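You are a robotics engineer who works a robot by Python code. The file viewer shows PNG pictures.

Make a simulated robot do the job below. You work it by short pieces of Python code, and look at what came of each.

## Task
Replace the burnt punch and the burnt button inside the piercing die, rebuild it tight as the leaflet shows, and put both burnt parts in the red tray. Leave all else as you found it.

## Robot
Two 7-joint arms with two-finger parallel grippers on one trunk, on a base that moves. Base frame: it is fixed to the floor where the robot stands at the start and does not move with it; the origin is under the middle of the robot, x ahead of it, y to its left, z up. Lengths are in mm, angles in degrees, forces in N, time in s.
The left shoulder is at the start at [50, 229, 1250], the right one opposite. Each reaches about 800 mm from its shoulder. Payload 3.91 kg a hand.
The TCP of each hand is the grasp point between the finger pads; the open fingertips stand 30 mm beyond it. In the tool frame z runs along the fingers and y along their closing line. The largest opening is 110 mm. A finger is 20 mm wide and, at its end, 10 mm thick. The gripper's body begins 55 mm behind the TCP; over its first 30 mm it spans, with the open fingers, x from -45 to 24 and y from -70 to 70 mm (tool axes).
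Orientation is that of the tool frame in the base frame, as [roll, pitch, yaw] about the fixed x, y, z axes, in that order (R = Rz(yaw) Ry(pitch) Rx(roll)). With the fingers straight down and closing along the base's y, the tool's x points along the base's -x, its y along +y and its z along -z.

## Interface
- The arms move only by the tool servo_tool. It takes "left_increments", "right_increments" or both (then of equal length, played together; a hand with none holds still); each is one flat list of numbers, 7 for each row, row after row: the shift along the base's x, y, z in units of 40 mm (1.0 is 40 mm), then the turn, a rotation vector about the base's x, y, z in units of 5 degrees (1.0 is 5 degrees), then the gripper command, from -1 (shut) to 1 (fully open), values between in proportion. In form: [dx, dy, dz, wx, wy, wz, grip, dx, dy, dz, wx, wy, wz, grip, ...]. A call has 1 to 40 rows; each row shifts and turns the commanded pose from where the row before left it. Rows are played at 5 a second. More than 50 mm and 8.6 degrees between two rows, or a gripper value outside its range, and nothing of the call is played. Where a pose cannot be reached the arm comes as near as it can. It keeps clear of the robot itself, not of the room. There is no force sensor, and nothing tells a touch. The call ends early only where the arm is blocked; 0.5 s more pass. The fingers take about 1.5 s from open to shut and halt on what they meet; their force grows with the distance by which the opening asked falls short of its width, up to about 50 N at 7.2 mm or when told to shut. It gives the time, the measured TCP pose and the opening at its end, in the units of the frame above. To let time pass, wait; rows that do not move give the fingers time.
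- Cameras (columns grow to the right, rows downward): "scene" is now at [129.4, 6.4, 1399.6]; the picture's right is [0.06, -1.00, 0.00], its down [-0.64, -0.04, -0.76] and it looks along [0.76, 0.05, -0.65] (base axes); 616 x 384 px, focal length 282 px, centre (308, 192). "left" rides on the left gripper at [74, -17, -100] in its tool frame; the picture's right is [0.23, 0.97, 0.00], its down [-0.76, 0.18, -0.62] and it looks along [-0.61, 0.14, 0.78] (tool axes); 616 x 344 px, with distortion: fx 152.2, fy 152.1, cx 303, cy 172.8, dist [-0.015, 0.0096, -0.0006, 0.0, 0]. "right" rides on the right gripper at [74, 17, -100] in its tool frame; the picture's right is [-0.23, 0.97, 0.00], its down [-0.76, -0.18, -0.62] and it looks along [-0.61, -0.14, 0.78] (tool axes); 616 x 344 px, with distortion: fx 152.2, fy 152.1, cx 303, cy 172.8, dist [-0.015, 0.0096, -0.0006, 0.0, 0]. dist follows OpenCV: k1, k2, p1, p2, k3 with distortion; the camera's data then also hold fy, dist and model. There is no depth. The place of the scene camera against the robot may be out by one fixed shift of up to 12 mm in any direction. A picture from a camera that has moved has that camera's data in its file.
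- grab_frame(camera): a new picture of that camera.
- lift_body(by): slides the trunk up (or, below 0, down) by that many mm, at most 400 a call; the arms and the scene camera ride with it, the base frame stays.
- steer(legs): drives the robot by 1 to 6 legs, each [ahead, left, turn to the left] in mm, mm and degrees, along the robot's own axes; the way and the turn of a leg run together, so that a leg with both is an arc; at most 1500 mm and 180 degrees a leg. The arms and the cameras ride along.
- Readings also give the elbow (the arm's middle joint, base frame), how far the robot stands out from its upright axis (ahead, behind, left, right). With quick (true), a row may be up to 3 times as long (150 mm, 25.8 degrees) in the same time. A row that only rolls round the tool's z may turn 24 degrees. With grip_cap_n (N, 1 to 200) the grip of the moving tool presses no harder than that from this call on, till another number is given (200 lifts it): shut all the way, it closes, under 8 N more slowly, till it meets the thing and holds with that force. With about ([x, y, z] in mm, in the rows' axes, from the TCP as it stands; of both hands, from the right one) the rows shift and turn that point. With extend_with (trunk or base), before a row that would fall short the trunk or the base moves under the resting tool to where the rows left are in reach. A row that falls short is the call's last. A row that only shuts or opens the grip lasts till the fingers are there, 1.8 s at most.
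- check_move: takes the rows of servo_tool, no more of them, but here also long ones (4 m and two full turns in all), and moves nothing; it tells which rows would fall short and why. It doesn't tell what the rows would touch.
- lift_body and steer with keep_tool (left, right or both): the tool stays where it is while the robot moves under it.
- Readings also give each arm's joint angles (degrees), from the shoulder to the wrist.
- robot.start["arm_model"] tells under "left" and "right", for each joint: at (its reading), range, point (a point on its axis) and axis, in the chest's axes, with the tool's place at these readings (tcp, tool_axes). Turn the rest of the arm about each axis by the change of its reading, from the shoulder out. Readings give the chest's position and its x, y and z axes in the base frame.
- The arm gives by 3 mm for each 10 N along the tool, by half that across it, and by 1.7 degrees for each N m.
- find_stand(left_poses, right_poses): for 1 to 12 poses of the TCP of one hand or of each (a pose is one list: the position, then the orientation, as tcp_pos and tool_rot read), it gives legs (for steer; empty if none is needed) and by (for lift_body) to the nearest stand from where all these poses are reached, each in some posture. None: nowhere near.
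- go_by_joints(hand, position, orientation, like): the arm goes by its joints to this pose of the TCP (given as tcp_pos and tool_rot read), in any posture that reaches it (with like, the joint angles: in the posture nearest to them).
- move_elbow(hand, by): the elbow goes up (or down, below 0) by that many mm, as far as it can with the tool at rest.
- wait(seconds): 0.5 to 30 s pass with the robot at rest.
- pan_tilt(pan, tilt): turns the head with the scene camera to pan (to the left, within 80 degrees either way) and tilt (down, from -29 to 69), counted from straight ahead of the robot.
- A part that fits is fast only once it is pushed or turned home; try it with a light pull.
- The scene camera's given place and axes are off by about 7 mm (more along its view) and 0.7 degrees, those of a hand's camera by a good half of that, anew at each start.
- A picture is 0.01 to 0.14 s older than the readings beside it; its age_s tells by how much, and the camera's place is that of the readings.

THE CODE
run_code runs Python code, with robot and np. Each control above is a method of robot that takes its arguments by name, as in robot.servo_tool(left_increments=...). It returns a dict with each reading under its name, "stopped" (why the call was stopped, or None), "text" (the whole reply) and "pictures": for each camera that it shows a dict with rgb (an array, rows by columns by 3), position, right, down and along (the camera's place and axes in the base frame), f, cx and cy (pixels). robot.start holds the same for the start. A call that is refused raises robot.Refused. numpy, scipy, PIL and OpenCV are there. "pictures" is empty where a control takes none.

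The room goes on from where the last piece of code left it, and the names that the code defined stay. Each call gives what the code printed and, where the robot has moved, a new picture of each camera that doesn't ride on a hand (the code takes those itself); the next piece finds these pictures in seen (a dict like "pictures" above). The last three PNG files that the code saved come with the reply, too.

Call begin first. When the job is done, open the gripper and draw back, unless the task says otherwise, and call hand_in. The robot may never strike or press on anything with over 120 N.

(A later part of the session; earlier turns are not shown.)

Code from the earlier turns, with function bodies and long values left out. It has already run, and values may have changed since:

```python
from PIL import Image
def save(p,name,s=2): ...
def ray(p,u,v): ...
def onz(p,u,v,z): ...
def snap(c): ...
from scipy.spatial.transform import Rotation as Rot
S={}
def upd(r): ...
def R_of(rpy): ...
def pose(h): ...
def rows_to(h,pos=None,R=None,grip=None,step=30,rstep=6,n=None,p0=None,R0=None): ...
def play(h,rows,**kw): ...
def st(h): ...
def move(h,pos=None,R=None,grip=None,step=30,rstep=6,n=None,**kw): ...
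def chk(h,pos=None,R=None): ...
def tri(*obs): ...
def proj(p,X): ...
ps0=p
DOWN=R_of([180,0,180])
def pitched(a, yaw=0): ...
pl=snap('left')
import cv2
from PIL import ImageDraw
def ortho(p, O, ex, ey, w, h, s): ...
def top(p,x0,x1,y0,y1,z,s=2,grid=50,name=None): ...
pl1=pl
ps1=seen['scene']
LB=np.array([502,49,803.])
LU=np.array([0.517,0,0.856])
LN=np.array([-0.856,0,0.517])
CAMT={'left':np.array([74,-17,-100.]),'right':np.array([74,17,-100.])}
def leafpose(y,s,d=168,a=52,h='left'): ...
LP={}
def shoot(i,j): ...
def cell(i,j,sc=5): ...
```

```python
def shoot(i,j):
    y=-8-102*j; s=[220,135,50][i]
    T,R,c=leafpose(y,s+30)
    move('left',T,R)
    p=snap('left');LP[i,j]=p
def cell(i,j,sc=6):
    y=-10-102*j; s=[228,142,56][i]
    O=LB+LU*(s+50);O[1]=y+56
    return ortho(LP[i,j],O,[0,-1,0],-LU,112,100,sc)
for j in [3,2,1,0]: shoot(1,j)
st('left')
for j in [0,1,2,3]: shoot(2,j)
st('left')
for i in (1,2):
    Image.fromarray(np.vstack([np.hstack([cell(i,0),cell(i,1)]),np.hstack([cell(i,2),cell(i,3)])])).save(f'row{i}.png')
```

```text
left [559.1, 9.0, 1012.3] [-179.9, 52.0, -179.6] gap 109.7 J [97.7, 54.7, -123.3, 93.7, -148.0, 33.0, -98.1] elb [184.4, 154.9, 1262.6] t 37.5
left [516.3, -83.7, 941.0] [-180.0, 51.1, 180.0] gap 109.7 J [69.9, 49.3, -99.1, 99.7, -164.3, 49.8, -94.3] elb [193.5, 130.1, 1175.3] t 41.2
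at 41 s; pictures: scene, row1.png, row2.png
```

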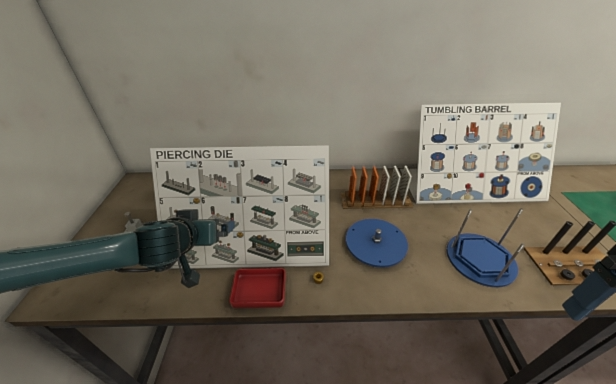

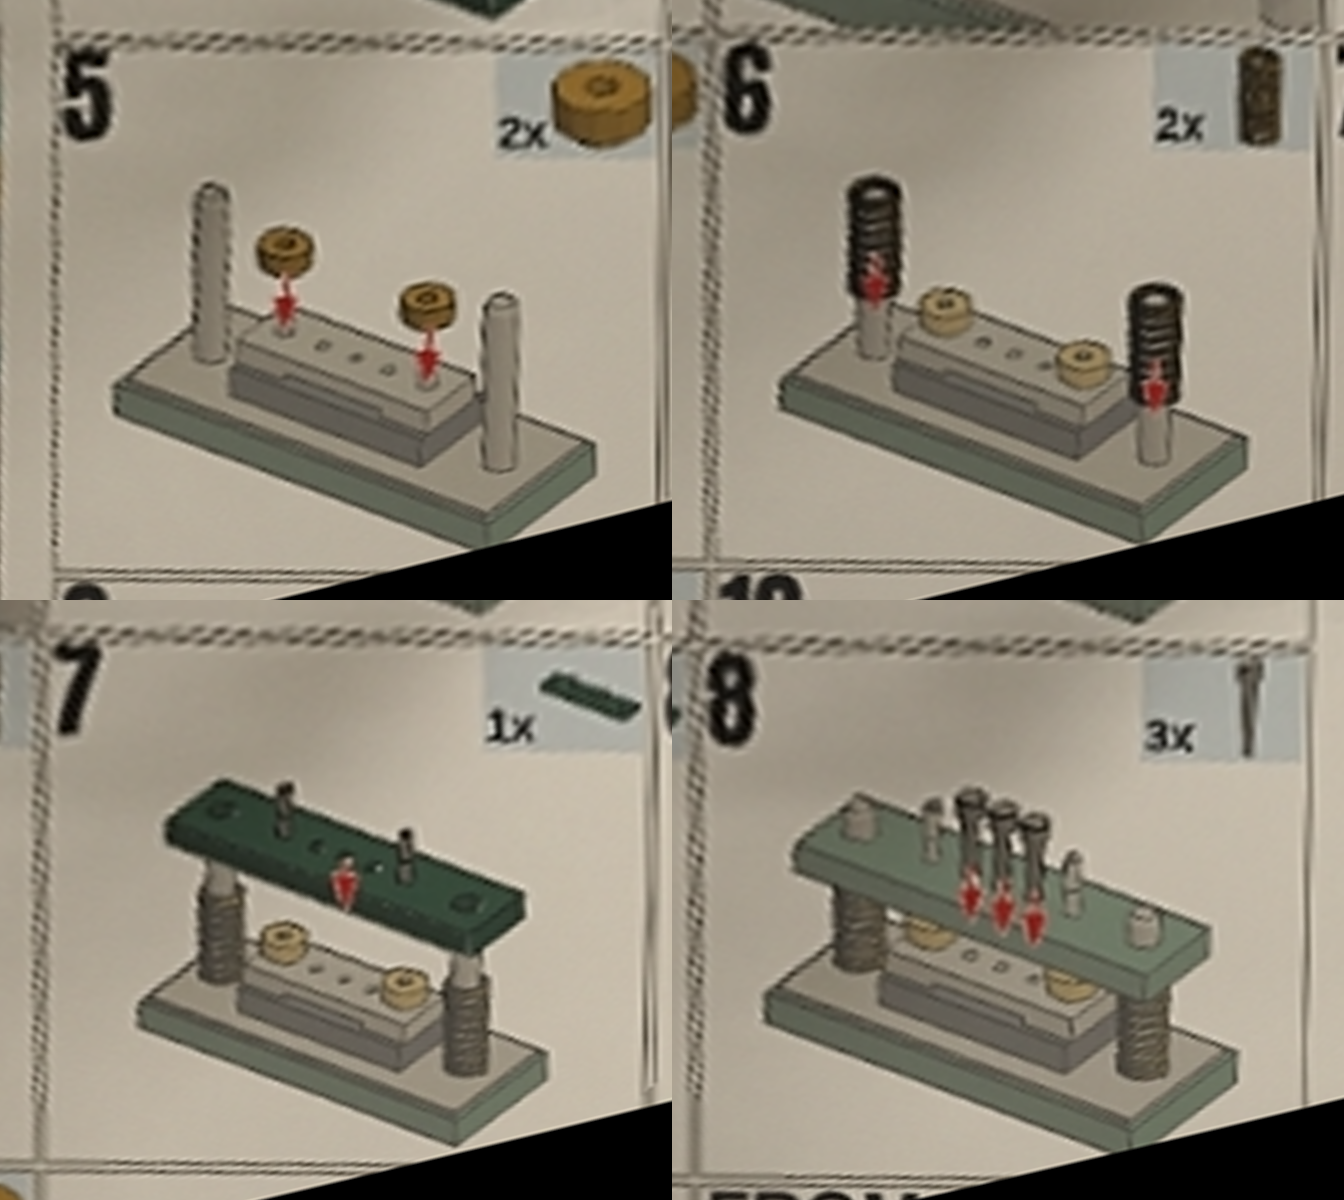

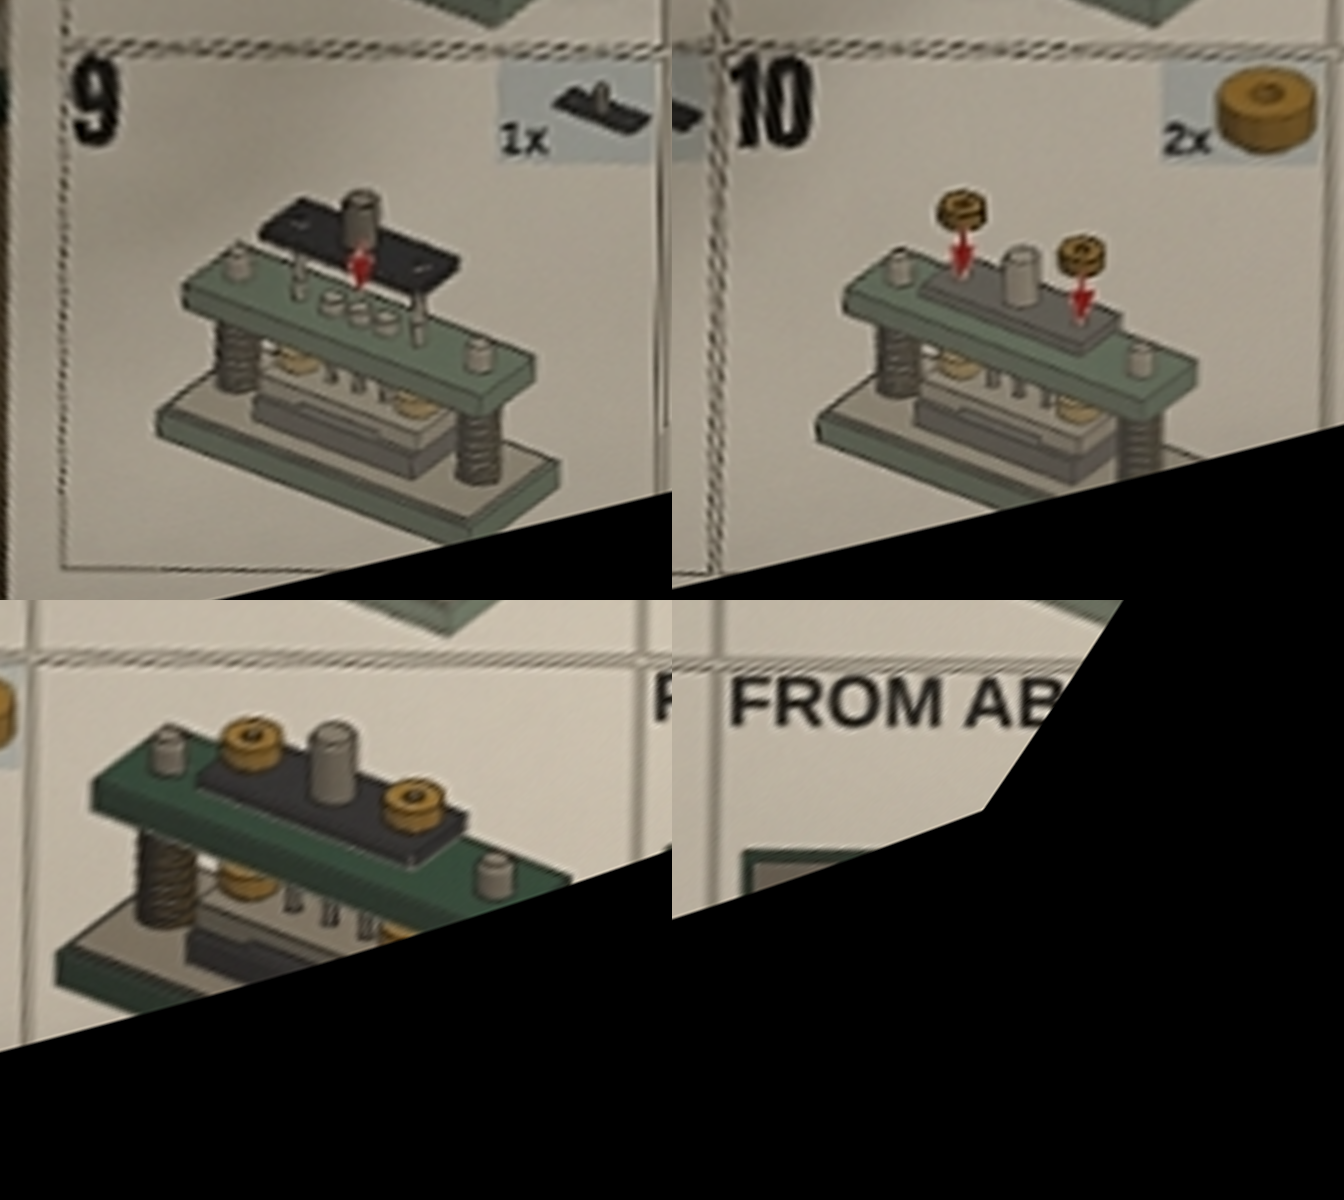

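```python
T,R,c=leafpose(-110,90,d=200,a=35);print(T,c)
move('left',T,R);st('left')
for j in (2,3):
    T,R,c=leafpose(-8-102*j,70,d=180,a=35)
    print(chk('left',T,R),c)
    move('left',T,R);st('left')
    LP[2,j]=snap('left')
Image.fromarray(np.hstack([cell(2,2),cell(2,3)])).save('row2.png')
```

```text
[485.99889491 -93.         928.56145186] 47.131174151489915
left [486.6, -94.3, 930.1] [-180.0, 35.2, 179.5] gap 109.7 J [75.3, 48.2, -101.5, 100.4, -140.3, 54.0, -107.4] elb [203.8, 126.3, 1191.4] t 42.7
every row is in reach 27.130674151489924
left [492.1, -194.0, 900.1] [180.0, 34.7, -180.0] gap 109.7 J [72.7, 31.2, -102.0, 92.7, -143.5, 60.3, -98.1] elb [254.2, 54.4, 1162.3] t 44.4
every row is in reach 27.130674151489924
left [493.2, -297.8, 902.1] [180.0, 35.2, -179.4] gap 109.7 J [71.6, 14.3, -100.6, 82.6, -143.3, 66.6, -93.9] elb [281.7, -31.4, 1149.7] t 45.7
at 46 s; pictures: scene, row2.png
```

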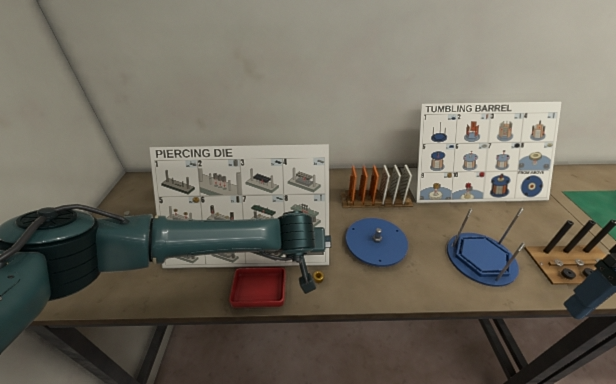

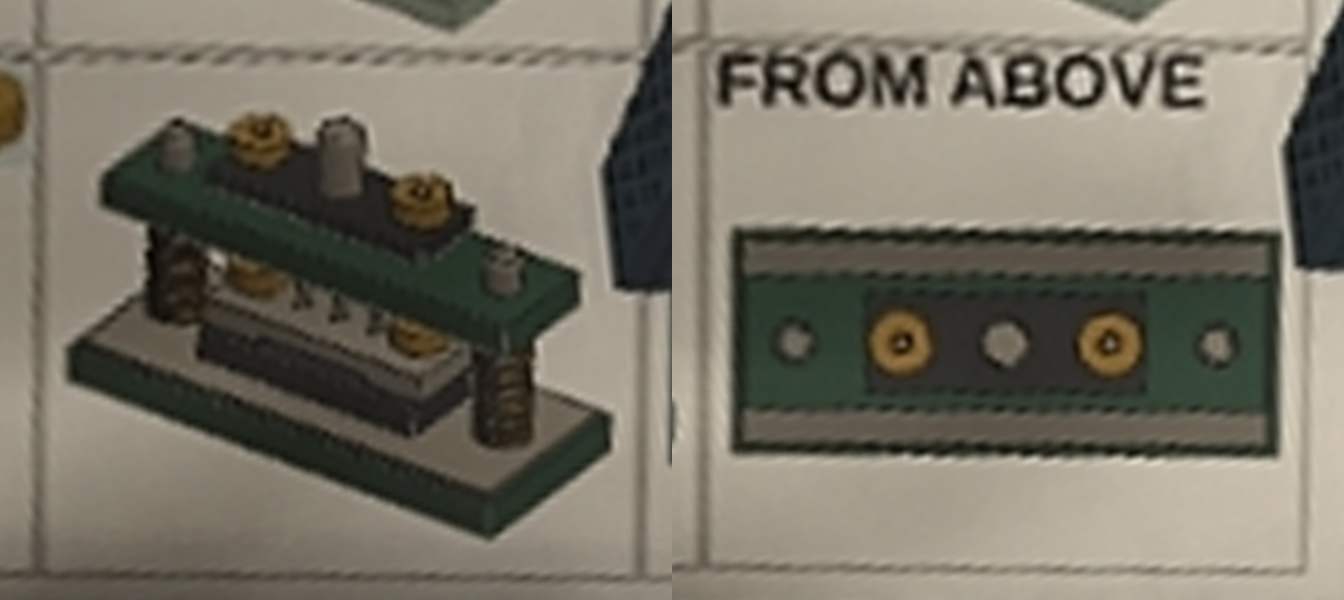

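```python
move('left',[420,-150,1050],pitched(10));st('left')
print(chk('left',[330,-60,1000],pitched(-35)))
move('left',[330,-60,1000],pitched(-35));st('left')
pl=snap('left');pr=snap('right')
Image.fromarray(pl['rgb'][::-1,::-1]).resize((1232,688),Image.LANCZOS).save('left.png')
print(S['stands out'])
```

```text
left [419.6, -148.4, 1050.3] [-179.3, 10.1, 179.7] gap 109.7 J [87.5, 43.5, -89.2, 105.7, -100.6, 84.5, -117.4] elb [227.7, 110.2, 1239.4] t 47.7
every row is in reach
left [329.4, -60.7, 1000.0] [179.9, -35.1, 179.9] gap 109.7 J [79.5, 47.7, -92.0, 90.0, -73.0, 106.2, -135.6] elb [210.9, 126.5, 1208.8] t 49.8
[558.0, 295.0, 508.0, 603.0]
at 50 s; pictures: scene, left.png
```

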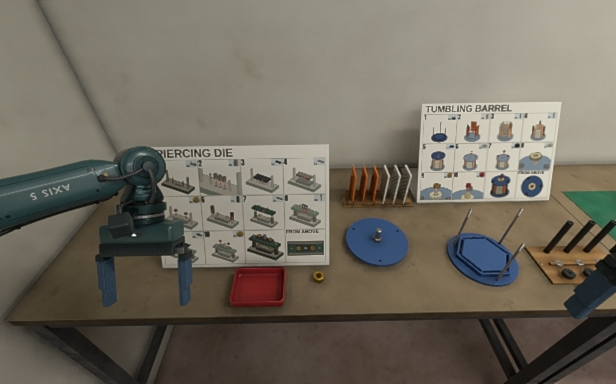

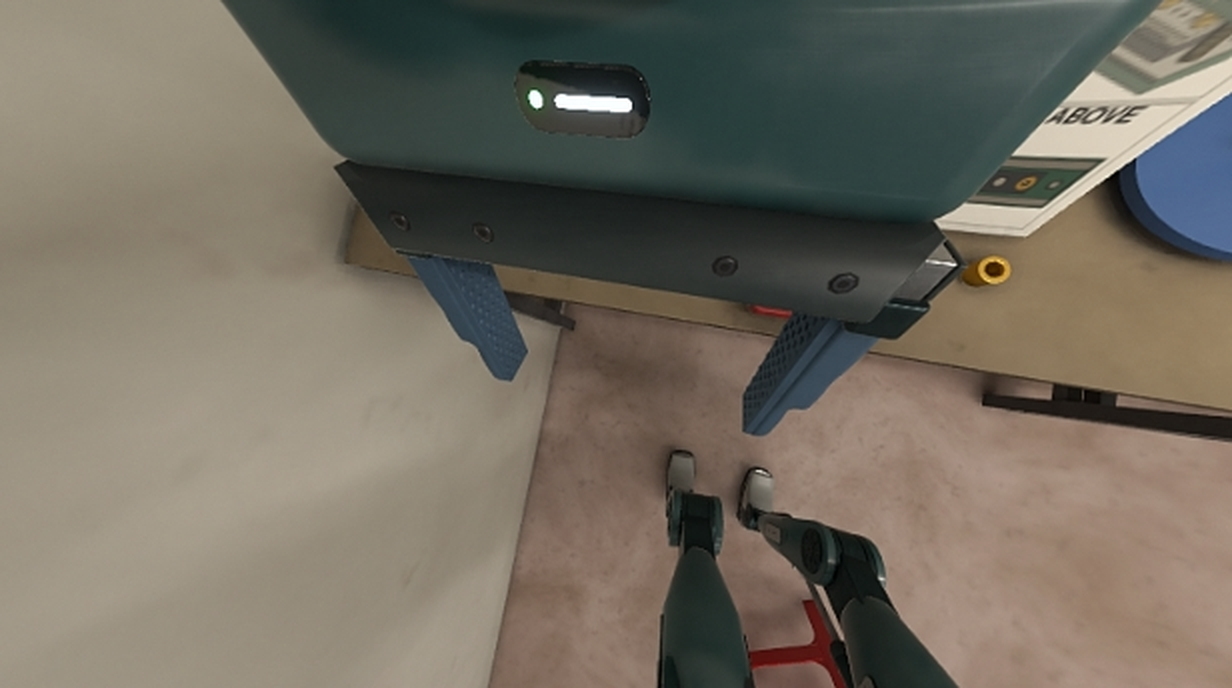

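```python
pb1=pl
print(onz(pb1,616-405,344-320,0),onz(pb1,616-405,344-300,0), 'toe',onz(pb1,616-340,344-226,20),onz(pb1,616-380,344-235,20))
Rz=lambda a:Rot.from_euler('z',a,degrees=True)
Rx=lambda a:Rot.from_euler('x',a,degrees=True)
Ry=lambda a:Rot.from_euler('y',a,degrees=True)
Rt=Rx(-25)*pitched(-45)
print(chk('left',[230,-20,950],Rt))
move('left',[230,-20,950],Rt);st('left')
pb2=snap('left')
Image.fromarray(pb2['rgb'][::-1,::-1]).resize((1232,688),Image.LANCZOS).save('left.png')
print(S['chest position'],S['robot x, y, heading'])
```

```text
[-470.18878322 -688.98156799    0.        ] [-349.18364206 -672.62118557    0.        ] toe [  32.96361114 -177.98741646   20.        ] [  32.21907199 -448.9918142    20.        ]
every row is in reach
left [231.7, -20.1, 949.6] [-146.4, -40.1, 156.8] gap 109.7 J [65.2, 64.2, -91.4, 96.8, -62.8, 97.8, -160.5] elb [127.6, 180.5, 1186.3] t 51.1
[-60.2, -318.7, 1251.8] [-58.3, -317.8, -0.2]
at 51 s; pictures: scene, left.png
```

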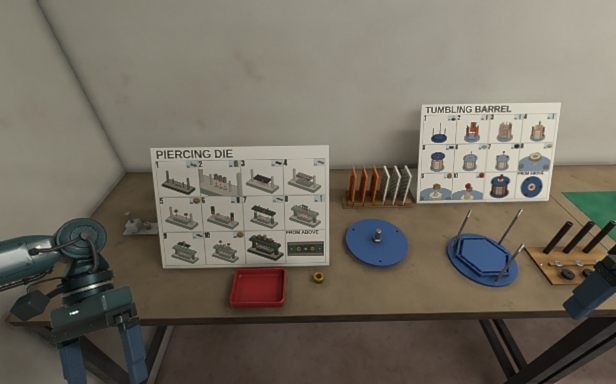

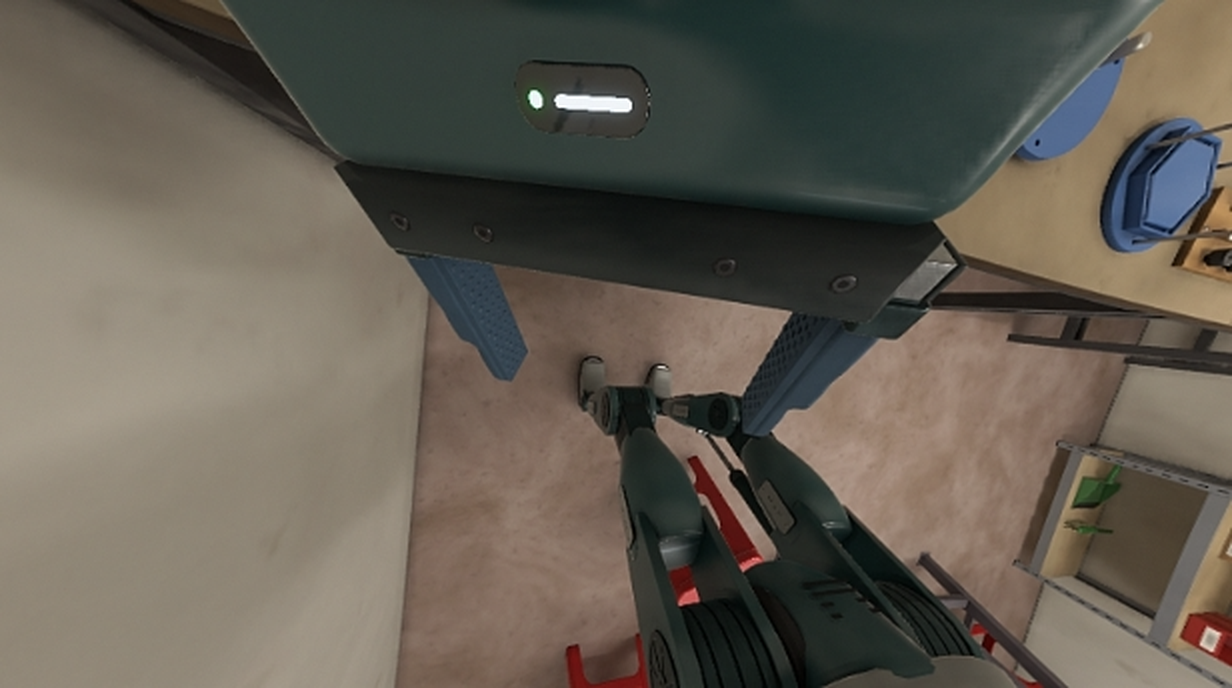

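```python
def rr(p,u,v): return (p,615.5-u/2,343.5-v/2)
print(pb2['position'])
print('Lknee front',tri(rr(pb1,700,497),rr(pb2,630,388)))
print('Rknee front',tri(rr(pb1,862,537),rr(pb2,730,395)))
ims=[]
for yy in (-317+130,-317-130):
    im=Image.fromarray(ortho(pb2,[-300,yy,1100],[1,0,0],[0,0,-1],600,1100,0.7))
    d=ImageDraw.Draw(im)
    for x in range(-300,301,100):
        d.line([(x+300)*.7,0,(x+300)*.7,770],fill=(0,255,255));d.text(((x+300)*.7+2,2),str(x))
    d.line([0,300*.7,420,300*.7],fill=(255,255,0))
    ims.append(np.array(im))
Image.fromarray(np.hstack(ims)).save('side.png')
```

```text
[ 249.6   16.2 1069.2]
Lknee front (array([  68.2, -195.8,  461.6]), [0.3, 0.3])
Rknee front (array([  -6.5, -633.1,  242.4]), [14.3, 14.3])
at 51 s; pictures: side.png
```

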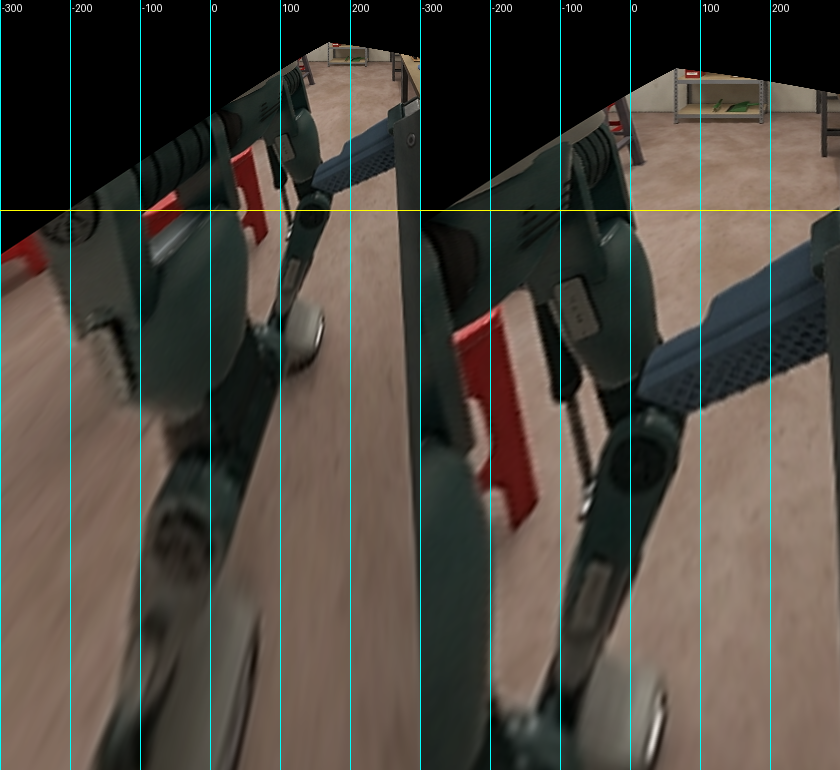

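```python
AM=robot.start['arm_model']
def fk(h,q,chest=None,axes=None):
    m=AM[h];Rm=np.eye(3);t=np.zeros(3);pts=[];axs=[]
    for i in range(7):
        p=np.array(m['point'][i]);a=np.array(m['axis'][i]);a=a/np.linalg.norm(a)
        pts.append(Rm@p+t);axs.append(Rm@a)
        Ri=Rot.from_rotvec(a*np.radians(q[i]-m['at'][i])).as_matrix()
        t=t+Rm@(p-Ri@p);Rm=Rm@Ri
    tcp=Rm@np.array(m['tcp'])+t;Rt=Rm@np.array(m['tool_axes']).T
    c=np.array(S['chest position'] if chest is None else chest);A=np.array(S['chest axes'] if axes is None else axes).T
    return np.array([A@p+c for p in pts]),A@tcp+c,A@Rt,np.array([A@a for a in axs])
pts,tcp,Rt,_=fk('left',S['left_joint angles']);print(pts.round(),tcp.round(1),S['left_tcp_pos'],Rot.from_matrix(Rt).as_euler('xyz',degrees=True))
def dleaf(X):
    X=np.atleast_2d(X);d=X-LB;s=np.clip(d@LU,0,297);y=np.clip(X[:,1],-372,50)
    Q=LB+s[:,None]*LU;Q[:,1]=y
    return np.linalg.norm(X-Q,axis=1)
def clear(h='left',q=None,**kw):
    pts,tcp,Rt,_=fk(h,S[h+'_joint angles'] if q is None else q,**kw)
    e,w=pts[3],pts[5]
    seg=e+np.linspace(0,1,30)[:,None]*(w-e)
    seg2=w+np.linspace(0,1,10)[:,None]*(tcp-Rt[:,2]*80-w)
    cam=tcp+Rt@CAMT[h]
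    return dict(fore=round(float(dleaf(seg).min())),wrist=round(float(dleaf(seg2).min())),cam=round(float(dleaf(cam).min())),elb_y=round(float(e[1])))
move('left',[330,-40,1150],DOWN);st('left')
move('left',[400,-60,1220],DOWN);st('left')
move('right',[230,-700,1200],DOWN);st('right')
print(S['stands out'],clear())
```

```text
[[ -10. -154. 1252.]
 [ -10.  -90. 1252.]
 [  27.   -6. 1235.]
 [ 129.  180. 1187.]
 [ 211.  145. 1147.]
 [ 365.   35. 1070.]
 [ 326.   19. 1035.]] [230.1 -21.5 948.9] [231.7, -20.1, 949.6] [-146.39032474  -40.09209581  156.83311915]
left [329.5, -38.7, 1151.2] [179.7, 0.3, -179.8] gap 109.7 J [95.4, 64.6, -78.2, 117.0, -80.6, 103.8, -125.9] elb [142.4, 182.2, 1267.5] t 53.3
left [398.7, -61.0, 1219.3] [-180.0, -0.3, 180.0] gap 109.7 J [106.4, 50.6, -83.8, 95.8, -77.0, 107.6, -132.2] elb [192.2, 134.3, 1314.4] t 54.7
right [228.7, -700.8, 1201.0] [179.9, 0.1, 180.0] gap 110.1 J [80.2, 90.0, -50.3, 125.4, -71.6, 114.0, -140.7] elb [8.1, -858.0, 1261.2] t 55.9
[507.0, 295.0, 521.0, 601.0] {'fore': 435, 'wrist': 352, 'cam': 421, 'elb_y': 137}
at 56 s; pictures: scene
```

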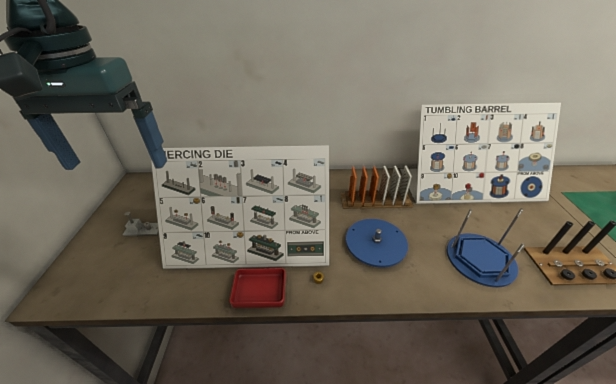

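```python
from scipy.optimize import least_squares
def ik(h,pos,R,q0,chest,j3=None):
    lo,hi=np.array(AM[h]['range']).T
    def f(q):
        pts,tcp,Rt,_=fk(h,q,chest=chest,axes=np.eye(3))
        e=np.r_[tcp-pos,200*Rot.from_matrix(Rt@R.as_matrix().T).as_rotvec(),0.02*(q-q0)]
        if j3 is not None:e=np.r_[e,0.5*(q[2]-j3)]
        return e
    s=least_squares(f,np.clip(q0,lo+1,hi-1),bounds=(lo,hi))
    return s.x,np.linalg.norm(s.fun[:6])
for Y in (-300,-230,-170):
  ch=[220,Y,1280]
  print('Y',Y)
  for nm,pos in dict(btn=[765,15,850],nutR=[775,-35,880],park=[800,230,835],park2=[560,200,835],spare=[640,185,870]).items():
    for j3 in (-100,-130):
      q,e=ik('left',np.array(pos),Rz(-82)*DOWN,np.array([90,30,j3,60,-80,70,-60.]),ch,j3)
      print(nm,j3,q.round(),round(e,1),clear('left',q,chest=ch,axes=np.eye(3)))
```

```text
Y -300
btn -100 [  90.   34. -147.   84. -123.   28. -172.] 87.9 {'fore': 2, 'wrist': 31, 'cam': 78, 'elb_y': 91}
btn -130 [  90.   34. -147.   84. -123.   28. -172.] 87.9 {'fore': 2, 'wrist': 31, 'cam': 78, 'elb_y': 91}
nutR -100 [  95.   28. -147.   87. -116.   31. -172.] 85.3 {'fore': 18, 'wrist': 25, 'cam': 69, 'elb_y': 65}
nutR -130 [  95.   28. -147.   87. -116.   31. -172.] 85.3 {'fore': 18, 'wrist': 25, 'cam': 69, 'elb_y': 65}
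park -100 [  57.   34. -147.    2. -164.  -53. -136.] 96.3 {'fore': 138, 'wrist': 223, 'cam': 296, 'elb_y': 92}
park -130 [  57.   34. -147.    2. -164.  -53. -136.] 96.3 {'fore': 138, 'wrist': 223, 'cam': 296, 'elb_y': 92}
park2 -100 [  81.   73. -147.   93. -161.   17. -172.] 85.9 {'fore': 162, 'wrist': 134, 'cam': 208, 'elb_y': 222}
park2 -130 [  81.   73. -147.   93. -161.   17. -172.] 85.9 {'fore': 162, 'wrist': 134, 'cam': 208, 'elb_y': 222}
spare -100 [  88.   65. -147.   93. -152.   23. -172.] 104.5 {'fore': 110, 'wrist': 100, 'cam': 170, 'elb_y': 206}
spare -130 [  88.   65. -147.   93. -152.   23. -172.] 104.5 {'fore': 110, 'wrist': 100, 'cam': 170, 'elb_y': 206}
Y -230
btn -100 [  92.   25. -147.   84. -115.   30. -172.] 76.9 {'fore': 5, 'wrist': 34, 'cam': 80, 'elb_y': 119}
btn -130 [  92.   25. -147.   84. -115.   30. -172.] 76.9 {'fore': 5, 'wrist': 34, 'cam': 80, 'elb_y': 119}
nutR -100 [  96.   19. -147.   85. -107.   32. -172.] 75.9 {'fore': 27, 'wrist': 31, 'cam': 71, 'elb_y': 88}
nutR -130 [  96.   19. -147.   85. -107.   32. -172.] 75.9 {'fore': 27, 'wrist': 31, 'cam': 71, 'elb_y': 88}
park -100 [  81.   43. -147.   64. -140.    8. -172.] 119.0 {'fore': 150, 'wrist': 158, 'cam': 253, 'elb_y': 203}
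park -130 [  81.   43. -147.   64. -140.    8. -172.] 119.0 {'fore': 150, 'wrist': 158, 'cam': 253, 'elb_y': 203}
park2 -100 [  84.   66. -147.  105. -150.   33. -172.] 71.2 {'fore': 146, 'wrist': 123, 'cam': 196, 'elb_y': 278}
park2 -130 [  84.   66. -147.  105. -150.   33. -172.] 71.2 {'fore': 146, 'wrist': 123, 'cam': 196, 'elb_y': 278}
spare -100 [  92.   58. -147.  102. -140.   36. -172.] 87.4 {'fore': 101, 'wrist': 92, 'cam': 163, 'elb_y': 256}
spare -130 [  92.   58. -147.  102. -140.   36. -172.] 87.4 {'fore': 101, 'wrist': 92, 'cam': 163, 'elb_y': 256}
Y -170
btn -100 [  92.   17. -147.   82. -107.   31. -172.] 70.0 {'fore': 12, 'wrist': 37, 'cam': 83, 'elb_y': 139}
btn -130 [  92.   17. -147.   82. -107.   31. -172.] 70.0 {'fore': 12, 'wrist': 37, 'cam': 83, 'elb_y': 139}
nutR -100 [  96.   10. -147.   82. -100.   32. -172.] 71.1 {'fore': 32, 'wrist': 34, 'cam': 72, 'elb_y': 105}
nutR -130 [  96.   10. -147.   82. -100.   32. -172.] 71.1 {'fore': 32, 'wrist': 34, 'cam': 72, 'elb_y': 105}
park -100 [  84.   38. -147.   71. -133.   17. -172.] 110.5 {'fore': 154, 'wrist': 157, 'cam': 249, 'elb_y': 243}
park -130 [  84.   38. -147.   71. -133.   17. -172.] 110.5 {'fore': 154, 'wrist': 157, 'cam': 249, 'elb_y': 243}
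park2 -100 [  87.   59. -147.  110. -141.   39. -172.] 52.6 {'fore': 147, 'wrist': 126, 'cam': 201, 'elb_y': 318}
park2 -130 [  87.   59. -147.  110. -141.   39. -172.] 52.6 {'fore': 147, 'wrist': 126, 'cam': 201, 'elb_y': 318}
spare -100 [  94.   51. -147.  106. -132.   40. -172.] 69.3 {'fore': 108, 'wrist': 100, 'cam': 170, 'elb_y': 291}
spare -130 [  94.   51. -147.  106. -132.   40. -172.] 69.3 {'fore': 108, 'wrist': 100, 'cam': 170, 'elb_y': 291}
at 56 s; pictures: none, as the robot has not moved
```

```python
for Y in (-300,-230,-170):
  ch=[220,Y,1280]
  print('Y',Y)
  for nm,pos in dict(btn=[765,15,850],nutR=[775,-35,880],park=[800,230,835],park2=[560,200,835],spare=[640,185,870]).items():
    for j3 in (-100,-130):
      q,e=ik('left',np.array(pos),Rz(98)*DOWN,np.array([90,30,j3,60,-80,70,-60.]),ch,j3)
      print(nm,j3,q.round(),round(e,1),clear('left',q,chest=ch,axes=np.eye(3)))
```

```text
Y -300
btn -100 [  69.   36. -100.   56.  -92.   62.  -60.] 0.0 {'fore': 39, 'wrist': 111, 'cam': 172, 'elb_y': 96}
btn -130 [  82.   31. -130.   56.  -68.   50.  -62.] 0.0 {'fore': 57, 'wrist': 111, 'cam': 172, 'elb_y': 76}
nutR -100 [  72.   33. -100.   60.  -94.   66.  -53.] 0.0 {'fore': 65, 'wrist': 119, 'cam': 166, 'elb_y': 81}
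nutR -130 [  86.   27. -130.   60.  -70.   53.  -55.] 0.0 {'fore': 84, 'wrist': 119, 'cam': 166, 'elb_y': 58}
park -100 [  64.   31. -100.    8.  -70.   58. -107.] 37.6 {'fore': 97, 'wrist': 187, 'cam': 198, 'elb_y': 70}
park -130 [  66.   30. -130.    8.  -40.   57. -109.] 37.6 {'fore': 97, 'wrist': 187, 'cam': 198, 'elb_y': 70}
park2 -100 [  57.   77. -100.   87.  -96.   47.  -70.] 0.0 {'fore': 164, 'wrist': 150, 'cam': 79, 'elb_y': 227}
park2 -130 [  81.   75. -130.   87.  -90.   41.  -69.] 0.0 {'fore': 164, 'wrist': 150, 'cam': 79, 'elb_y': 224}
spare -100 [  66.   69. -100.   78.  -92.   57.  -72.] 0.0 {'fore': 136, 'wrist': 135, 'cam': 84, 'elb_y': 210}
spare -130 [  87.   65. -130.   78.  -80.   48.  -72.] 0.0 {'fore': 136, 'wrist': 135, 'cam': 84, 'elb_y': 203}
Y -230
btn -100 [  69.   30. -100.   59.  -96.   63.  -50.] 0.0 {'fore': 42, 'wrist': 111, 'cam': 172, 'elb_y': 139}
btn -130 [  82.   25. -130.   59.  -71.   50.  -52.] 0.0 {'fore': 60, 'wrist': 111, 'cam': 172, 'elb_y': 115}
nutR -100 [  72.   26. -100.   60.  -96.   67.  -45.] 0.0 {'fore': 66, 'wrist': 119, 'cam': 166, 'elb_y': 115}
nutR -130 [  86.   20. -130.   60.  -70.   53.  -47.] 0.0 {'fore': 87, 'wrist': 119, 'cam': 166, 'elb_y': 89}
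park -100 [  65.   25. -100.    8.  -72.   62. -101.] 15.6 {'fore': 119, 'wrist': 215, 'cam': 221, 'elb_y': 112}
park -130 [  66.   24. -130.    8.  -42.   60. -103.] 15.6 {'fore': 119, 'wrist': 215, 'cam': 221, 'elb_y': 112}
park2 -100 [  57.   75. -100.   97. -107.   50.  -53.] 0.0 {'fore': 164, 'wrist': 150, 'cam': 79, 'elb_y': 293}
park2 -130 [  81.   71. -130.   97. -102.   42.  -50.] 0.0 {'fore': 164, 'wrist': 150, 'cam': 79, 'elb_y': 288}
spare -100 [  67.   66. -100.   87.  -99.   58.  -57.] 0.0 {'fore': 136, 'wrist': 135, 'cam': 84, 'elb_y': 274}
spare -130 [  88.   62. -130.   87.  -89.   48.  -56.] 0.0 {'fore': 136, 'wrist': 135, 'cam': 84, 'elb_y': 264}
Y -170
btn -100 [  69.   24. -100.   59.  -98.   64.  -44.] 0.0 {'fore': 46, 'wrist': 111, 'cam': 172, 'elb_y': 166}
btn -130 [  82.   18. -130.   59.  -72.   50.  -45.] 0.0 {'fore': 63, 'wrist': 111, 'cam': 172, 'elb_y': 140}
nutR -100 [  72.   18. -100.   57.  -96.   68.  -40.] 0.0 {'fore': 67, 'wrist': 119, 'cam': 166, 'elb_y': 136}
nutR -130 [  85.   12. -130.   57.  -69.   54.  -42.] 0.0 {'fore': 87, 'wrist': 119, 'cam': 166, 'elb_y': 108}
park -100 [  65.   20. -100.    9.  -75.   64.  -95.] 0.9 {'fore': 138, 'wrist': 232, 'cam': 236, 'elb_y': 148}
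park -130 [  67.   19. -130.    9.  -45.   62.  -96.] 0.9 {'fore': 138, 'wrist': 232, 'cam': 236, 'elb_y': 148}
park2 -100 [  57.   70. -100.  103. -114.   54.  -40.] 0.0 {'fore': 164, 'wrist': 150, 'cam': 79, 'elb_y': 344}
park2 -130 [  81.   66. -130.  103. -110.   44.  -35.] 0.0 {'fore': 164, 'wrist': 150, 'cam': 79, 'elb_y': 336}
spare -100 [  67.   62. -100.   93. -104.   61.  -46.] 0.0 {'fore': 136, 'wrist': 135, 'cam': 84, 'elb_y': 322}
spare -130 [  88.   57. -130.   93.  -94.   48.  -43.] 0.0 {'fore': 136, 'wrist': 135, 'cam': 84, 'elb_y': 309}
at 56 s; pictures: none, as the robot has not moved
```

```python
r=upd(robot.steer(legs=[[240,38,0]]));print(r['stopped'],S['robot x, y, heading'])
r=upd(robot.lift_body(by=28));print(r['text'])
robot.pan_tilt(pan=0,tilt=62)
```

```text
None [179.5, -279.4, -0.1]
t: 59.0
left_tcp_pos: [640.4, -21.8, 1245.7]
left_tool_rot: [-180.0, -0.3, 180.0]
left_finger_gap: 109.7
left_joint angles: [106.4, 50.7, -83.8, 95.8, -77.0, 107.6, -132.2]
left_elbow: [435.3, 174.7, 1337.6]
right_tcp_pos: [472.0, -661.6, 1227.9]
right_tool_rot: [179.9, 0.1, 180.0]
right_finger_gap: 110.1
right_joint angles: [80.4, 89.8, -50.5, 125.2, -71.7, 114.1, -140.7]
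right_elbow: [252.0, -818.5, 1289.0]
trunk travel left (down, up): [-500.0, 3.0]
robot x, y, heading: [180.0, -279.3, -0.1]
stands out: [507.0, 295.0, 521.0, 601.0]
chest position: [183.6, -280.1, 1280.4]
chest axes: [[1.0, -0.0019, 0.0], [0.0019, 1.0, 0.0], [0.0, 0.0, 1.0]]
head pan, tilt: [-0.1, 40.0]
at 60 s; pictures: scene
```

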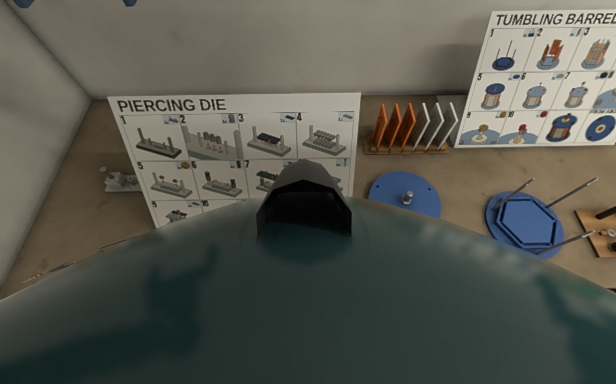

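```python
robot.pan_tilt(pan=25,tilt=40)
move('right',[440,-640,1180],pitched(-20));st('right')
pr=snap('right')
top(pr,150,650,-700,100,802,1.5,name='top.png')
```

```text
right [440.3, -640.8, 1180.5] [-179.7, -20.2, 179.8] gap 110.1 J [124.6, 86.0, -110.3, 126.3, -65.4, 115.0, -134.9] elb [269.3, -817.4, 1303.0] t 63.3
at 63 s; pictures: scene, top.png
```

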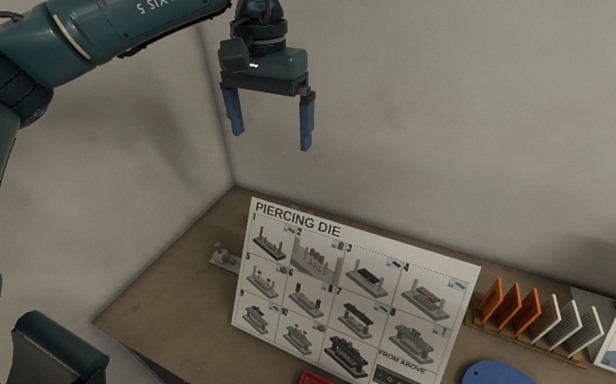

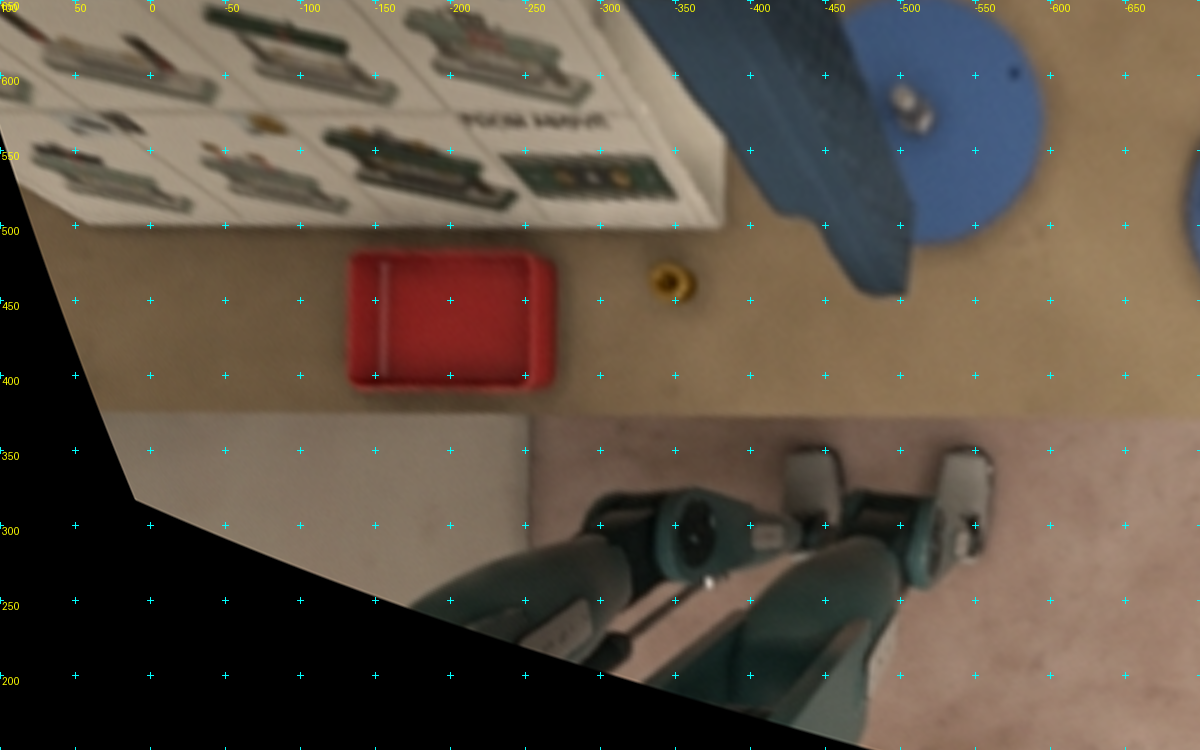

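```python
r=upd(robot.steer(legs=[[65,0,0]]));print(r['stopped'],S['robot x, y, heading'],S['chest position'])
move('right',[470,-640,1150],pitched(-28));st('right')
pr=snap('right')
top(pr,150,650,-700,100,802,1.5,name='top.png')
st('left')
```

```text
stopped in leg 1: the robot was blocked (the scanner: something stands in the base's way); the commanded pose is now the measured one [208.9, -279.7, -0.4] [213.9, -278.8, 1285.4]
right [469.9, -640.2, 1151.1] [-179.8, -28.2, 179.9] gap 110.1 J [118.5, 83.0, -113.6, 123.1, -65.7, 113.4, -136.2] elb [312.4, -813.6, 1305.5] t 67.7
left [672.1, -22.2, 1248.6] [-180.0, -0.2, 180.0] gap 109.7 J [106.1, 50.8, -83.9, 96.2, -77.2, 107.2, -132.1] elb [465.9, 178.1, 1347.6] t 67.7
at 68 s; pictures: scene, top.png
```

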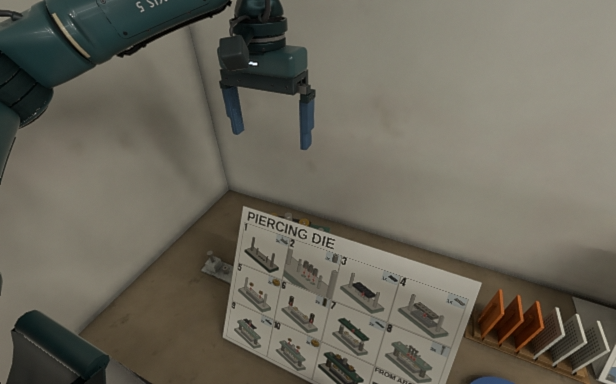

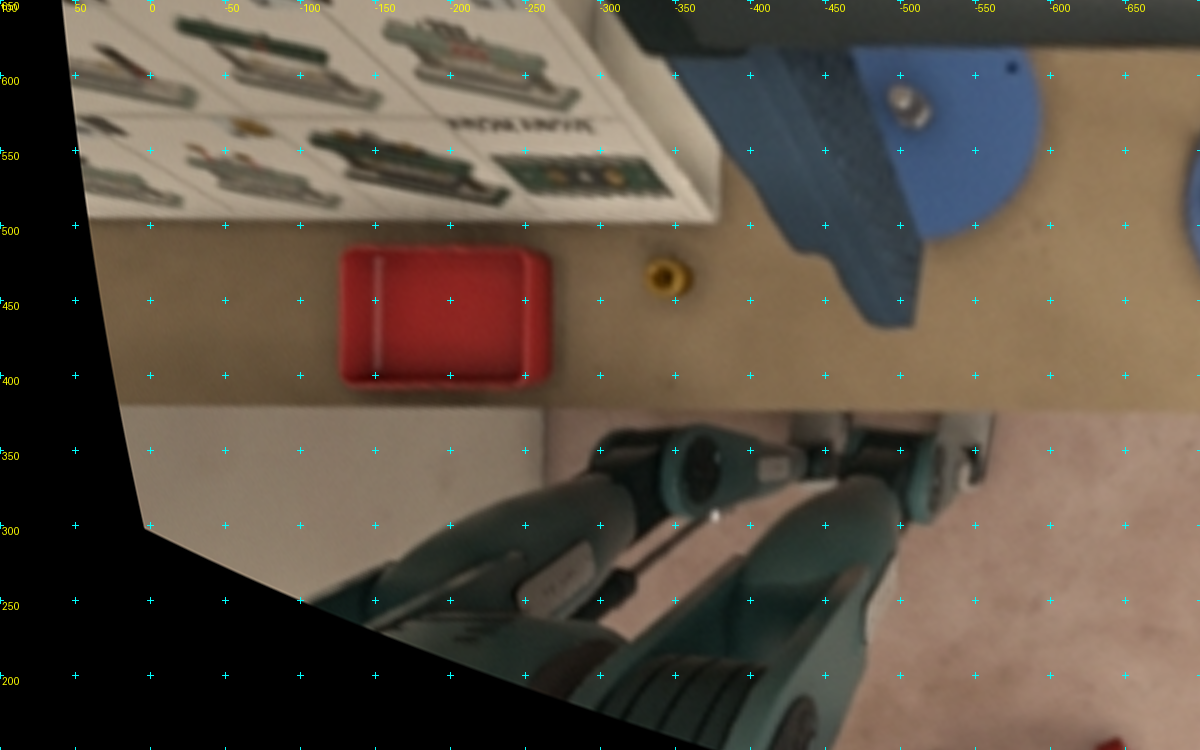

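```python
CMD={h:pose(h) for h in('left','right')}
LOG=[]
def go(pos=None,R=None,grip=None,step=30,rstep=6,n=None,h='left',hold=0,**kw):
    p0,R0=CMD[h]
    pos=p0 if pos is None else np.array(pos,float)
    R=R0 if R is None else R
    rows=rows_to(h,pos,R,grip,step,rstep,n,p0=p0,R0=R0)
    rows+= [[0]*6+[rows[-1][6]]]*hold
    r=play(h,rows,**kw)
    CMD[h]=(pos,R)
    pm,Rm=pose(h)
    e=pm-pos;w=(Rm*R.inv()).as_rotvec(degrees=True)
    LOG.append((S['t'],pos,R,e,w,list(S[h+'_joint angles']),list(S['chest position'])))
    if r['stopped']:
        print(r['text'][:400]);CMD[h]=(pm,Rm)
    return e.round(1),w.round(2)
def Y(a): return Rz(a)*DOWN
def info(h='left'):
    pm,Rm=pose(h)
    print('cmd',CMD[h][0].round(1),'err',(pm-CMD[h][0]).round(1),(Rm*CMD[h][1].inv()).as_rotvec(degrees=True).round(2),'gap',S[h+'_finger_gap'],'J',np.round(S[h+'_joint angles']),clear(h),'t',S['t'])
go([720,15,1200],Y(60));info()
go([765,15,1120],Y(98));info()
r=upd(robot.move_elbow(hand='left',by=100));info();print(r['stopped'],S['left_elbow'])
pl=snap('left');save(pl,'left.png')
```

```text
cmd [ 720.   15. 1200.] err [ 0.9 -0.1  0.5] [ 0.   0.  -0.2] gap 109.7 J [106.  50. -94.  86. -80.  99. -84.] {'fore': 316, 'wrist': 232, 'cam': 246, 'elb_y': 174} t 70.9
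cmd [ 765.   15. 1120.] err [ 0.7 -1.2  1.6] [0.17 0.23 0.  ] gap 109.7 J [ 98.  44. -98.  76. -84.  90. -51.] {'fore': 254, 'wrist': 180, 'cam': 213, 'elb_y': 152} t 72.8
cmd [ 765.   15. 1120.] err [ 0.8 -1.5  1.4] [-0.01  0.1  -0.2 ] gap 109.7 J [ 122.   33. -143.   76.  -53.   68.  -60.] {'fore': 277, 'wrist': 182, 'cam': 214, 'elb_y': 107} t 74.3
None [498.0, 108.1, 1413.0]
at 74 s; pictures: scene, left.png
```

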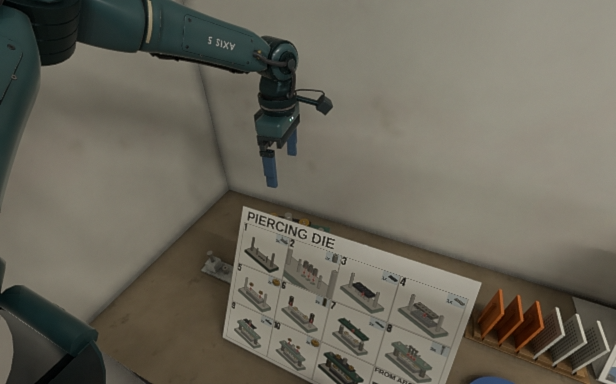

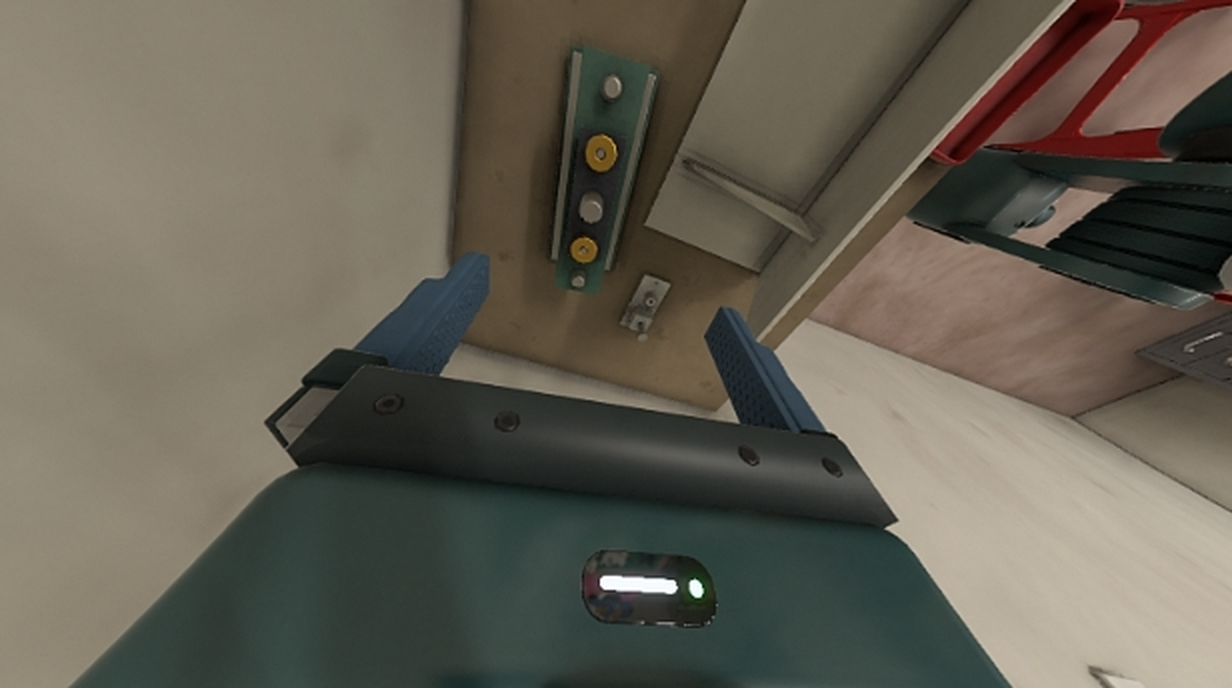

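```python
V=[pl]
for nm,a,b in [('postR',(612,86),(476,190)),('nutR',(601,154),(508,203)),('shank',(591,208),(545,210)),('nutL',(584,250),(584,210)),('postL',(578,281),(623,205))]:
    print(nm,tri((pl,a[0]/2-.25,a[1]/2-.25),(pl1,b[0]/2-.25,b[1]/2-.25)))
```

```text
postR (array([791.7, -69.1, 897.6]), [0.3, 0.3])
nutR (array([784.1, -25.2, 921.4]), [0.3, 0.3])
shank (array([778.4,  16.9, 926.7]), [0.1, 0.1])
nutL (array([771.7,  59.5, 918.8]), [0.3, 0.3])
postL (array([765.2, 103.7, 899.6]), [0.1, 0.1])
at 74 s; pictures: none, as the robot has not moved
```

```python
def shot(h='left'):
    p=snap(h);p['cmd']=CMD[h];p['meas']=pose(h);p['J']=list(S[h+'_joint angles']);p['gap']=S[h+'_finger_gap'];p['chest']=list(S['chest position']);return p
V=[]
for pos,a in [([780,0,1050],98),([785,10,1000],98),([790,25,1000],50),([800,20,1000],10),([790,-20,1040],10),([780,20,1010],140),([765,20,1010],185),([770,30,1010],230),([778,40,1010],275),([778,70,1050],275)]:
    go(pos,Y(a),hold=2);info();V.append(shot())
def sheet(ps,name,cols=2,s=1):
    ims=[p['rgb'] if isinstance(p,dict) else np.array(p) for p in ps]
    while len(ims)%cols: ims.append(np.zeros_like(ims[0]))
    im=Image.fromarray(np.vstack([np.hstack(ims[i:i+cols]) for i in range(0,len(ims),cols)]))
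    if s!=1: im=im.resize((int(im.width*s),int(im.height*s)),Image.LANCZOS)
    im.save(name)
sheet(V[:6],'a.png');sheet(V[6:],'b.png')
```

```text
cmd [ 780.    0. 1050.] err [-0.6  0.4  1.1] [-0.01  0.1  -0.2 ] gap 109.7 J [ 108.   33. -133.   71.  -62.   66.  -56.] {'fore': 217, 'wrist': 143, 'cam': 176, 'elb_y': 105} t 75.4
cmd [ 785.   10. 1000.] err [-0.8  0.2  0.7] [-0.03  0.2  -0.2 ] gap 109.7 J [  97.   35. -124.   66.  -71.   66.  -57.] {'fore': 175, 'wrist': 131, 'cam': 162, 'elb_y': 111} t 76.3
cmd [ 790.   25. 1000.] err [ 0.3  1.  -0.1] [-0.28 -0.02 -0.1 ] gap 109.7 J [  94.   36. -119.   63.  -74.   68. -107.] {'fore': 173, 'wrist': 136, 'cam': 109, 'elb_y': 119} t 78.6
cmd [ 800.   20. 1000.] err [ 0.1 -0.2  1.5] [-0.03  0.2  -0.3 ] gap 109.7 J [  93.   34. -117.   60.  -74.   70. -148.] {'fore': 175, 'wrist': 146, 'cam': 86, 'elb_y': 108} t 80.5
cmd [ 790.  -20. 1040.] err [-1.3 -0.2  1.4] [ 0.08  0.12 -0.2 ] gap 109.7 J [  98.   34. -116.   67.  -75.   73. -140.] {'fore': 206, 'wrist': 148, 'cam': 106, 'elb_y': 107} t 81.5
cmd [ 780.   20. 1010.] err [-1.3 -0.4 -0.4] [-0.22  0.05  0.3 ] gap 109.7 J [  99.   37. -124.   68.  -72.   66.  -14.] {'fore': 180, 'wrist': 127, 'cam': 198, 'elb_y': 123} t 86.3
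cmd [ 765.   20. 1010.] err [-1.9 -0.9  0.5] [ 0.01 -0.1   0.2 ] gap 109.7 J [ 100.   40. -125.   74.  -74.   66.   34.] {'fore': 174, 'wrist': 112, 'cam': 187, 'elb_y': 135} t 88.4
cmd [ 770.   30. 1010.] err [-1.2 -1.1 -0.2] [-0.13 -0.15  0.  ] gap 109.7 J [ 100.   40. -125.   72.  -73.   66.   76.] {'fore': 175, 'wrist': 117, 'cam': 162, 'elb_y': 134} t 90.5
cmd [ 778.   40. 1010.] err [-2.  -0.8 -0.2] [-0.11  0.09  0.1 ] gap 109.7 J [  98.   40. -123.   68.  -73.   67.  118.] {'fore': 179, 'wrist': 126, 'cam': 128, 'elb_y': 134} t 92.7
cmd [ 778.   70. 1050.] err [-1.8 -1.6  0.2] [-0.2  -0.02  0.  ] gap 109.7 J [ 102.   43. -122.   68.  -72.   72.  115.] {'fore': 214, 'wrist': 143, 'cam': 164, 'elb_y': 148} t 93.7
at 94 s; pictures: scene, a.png, b.png
```

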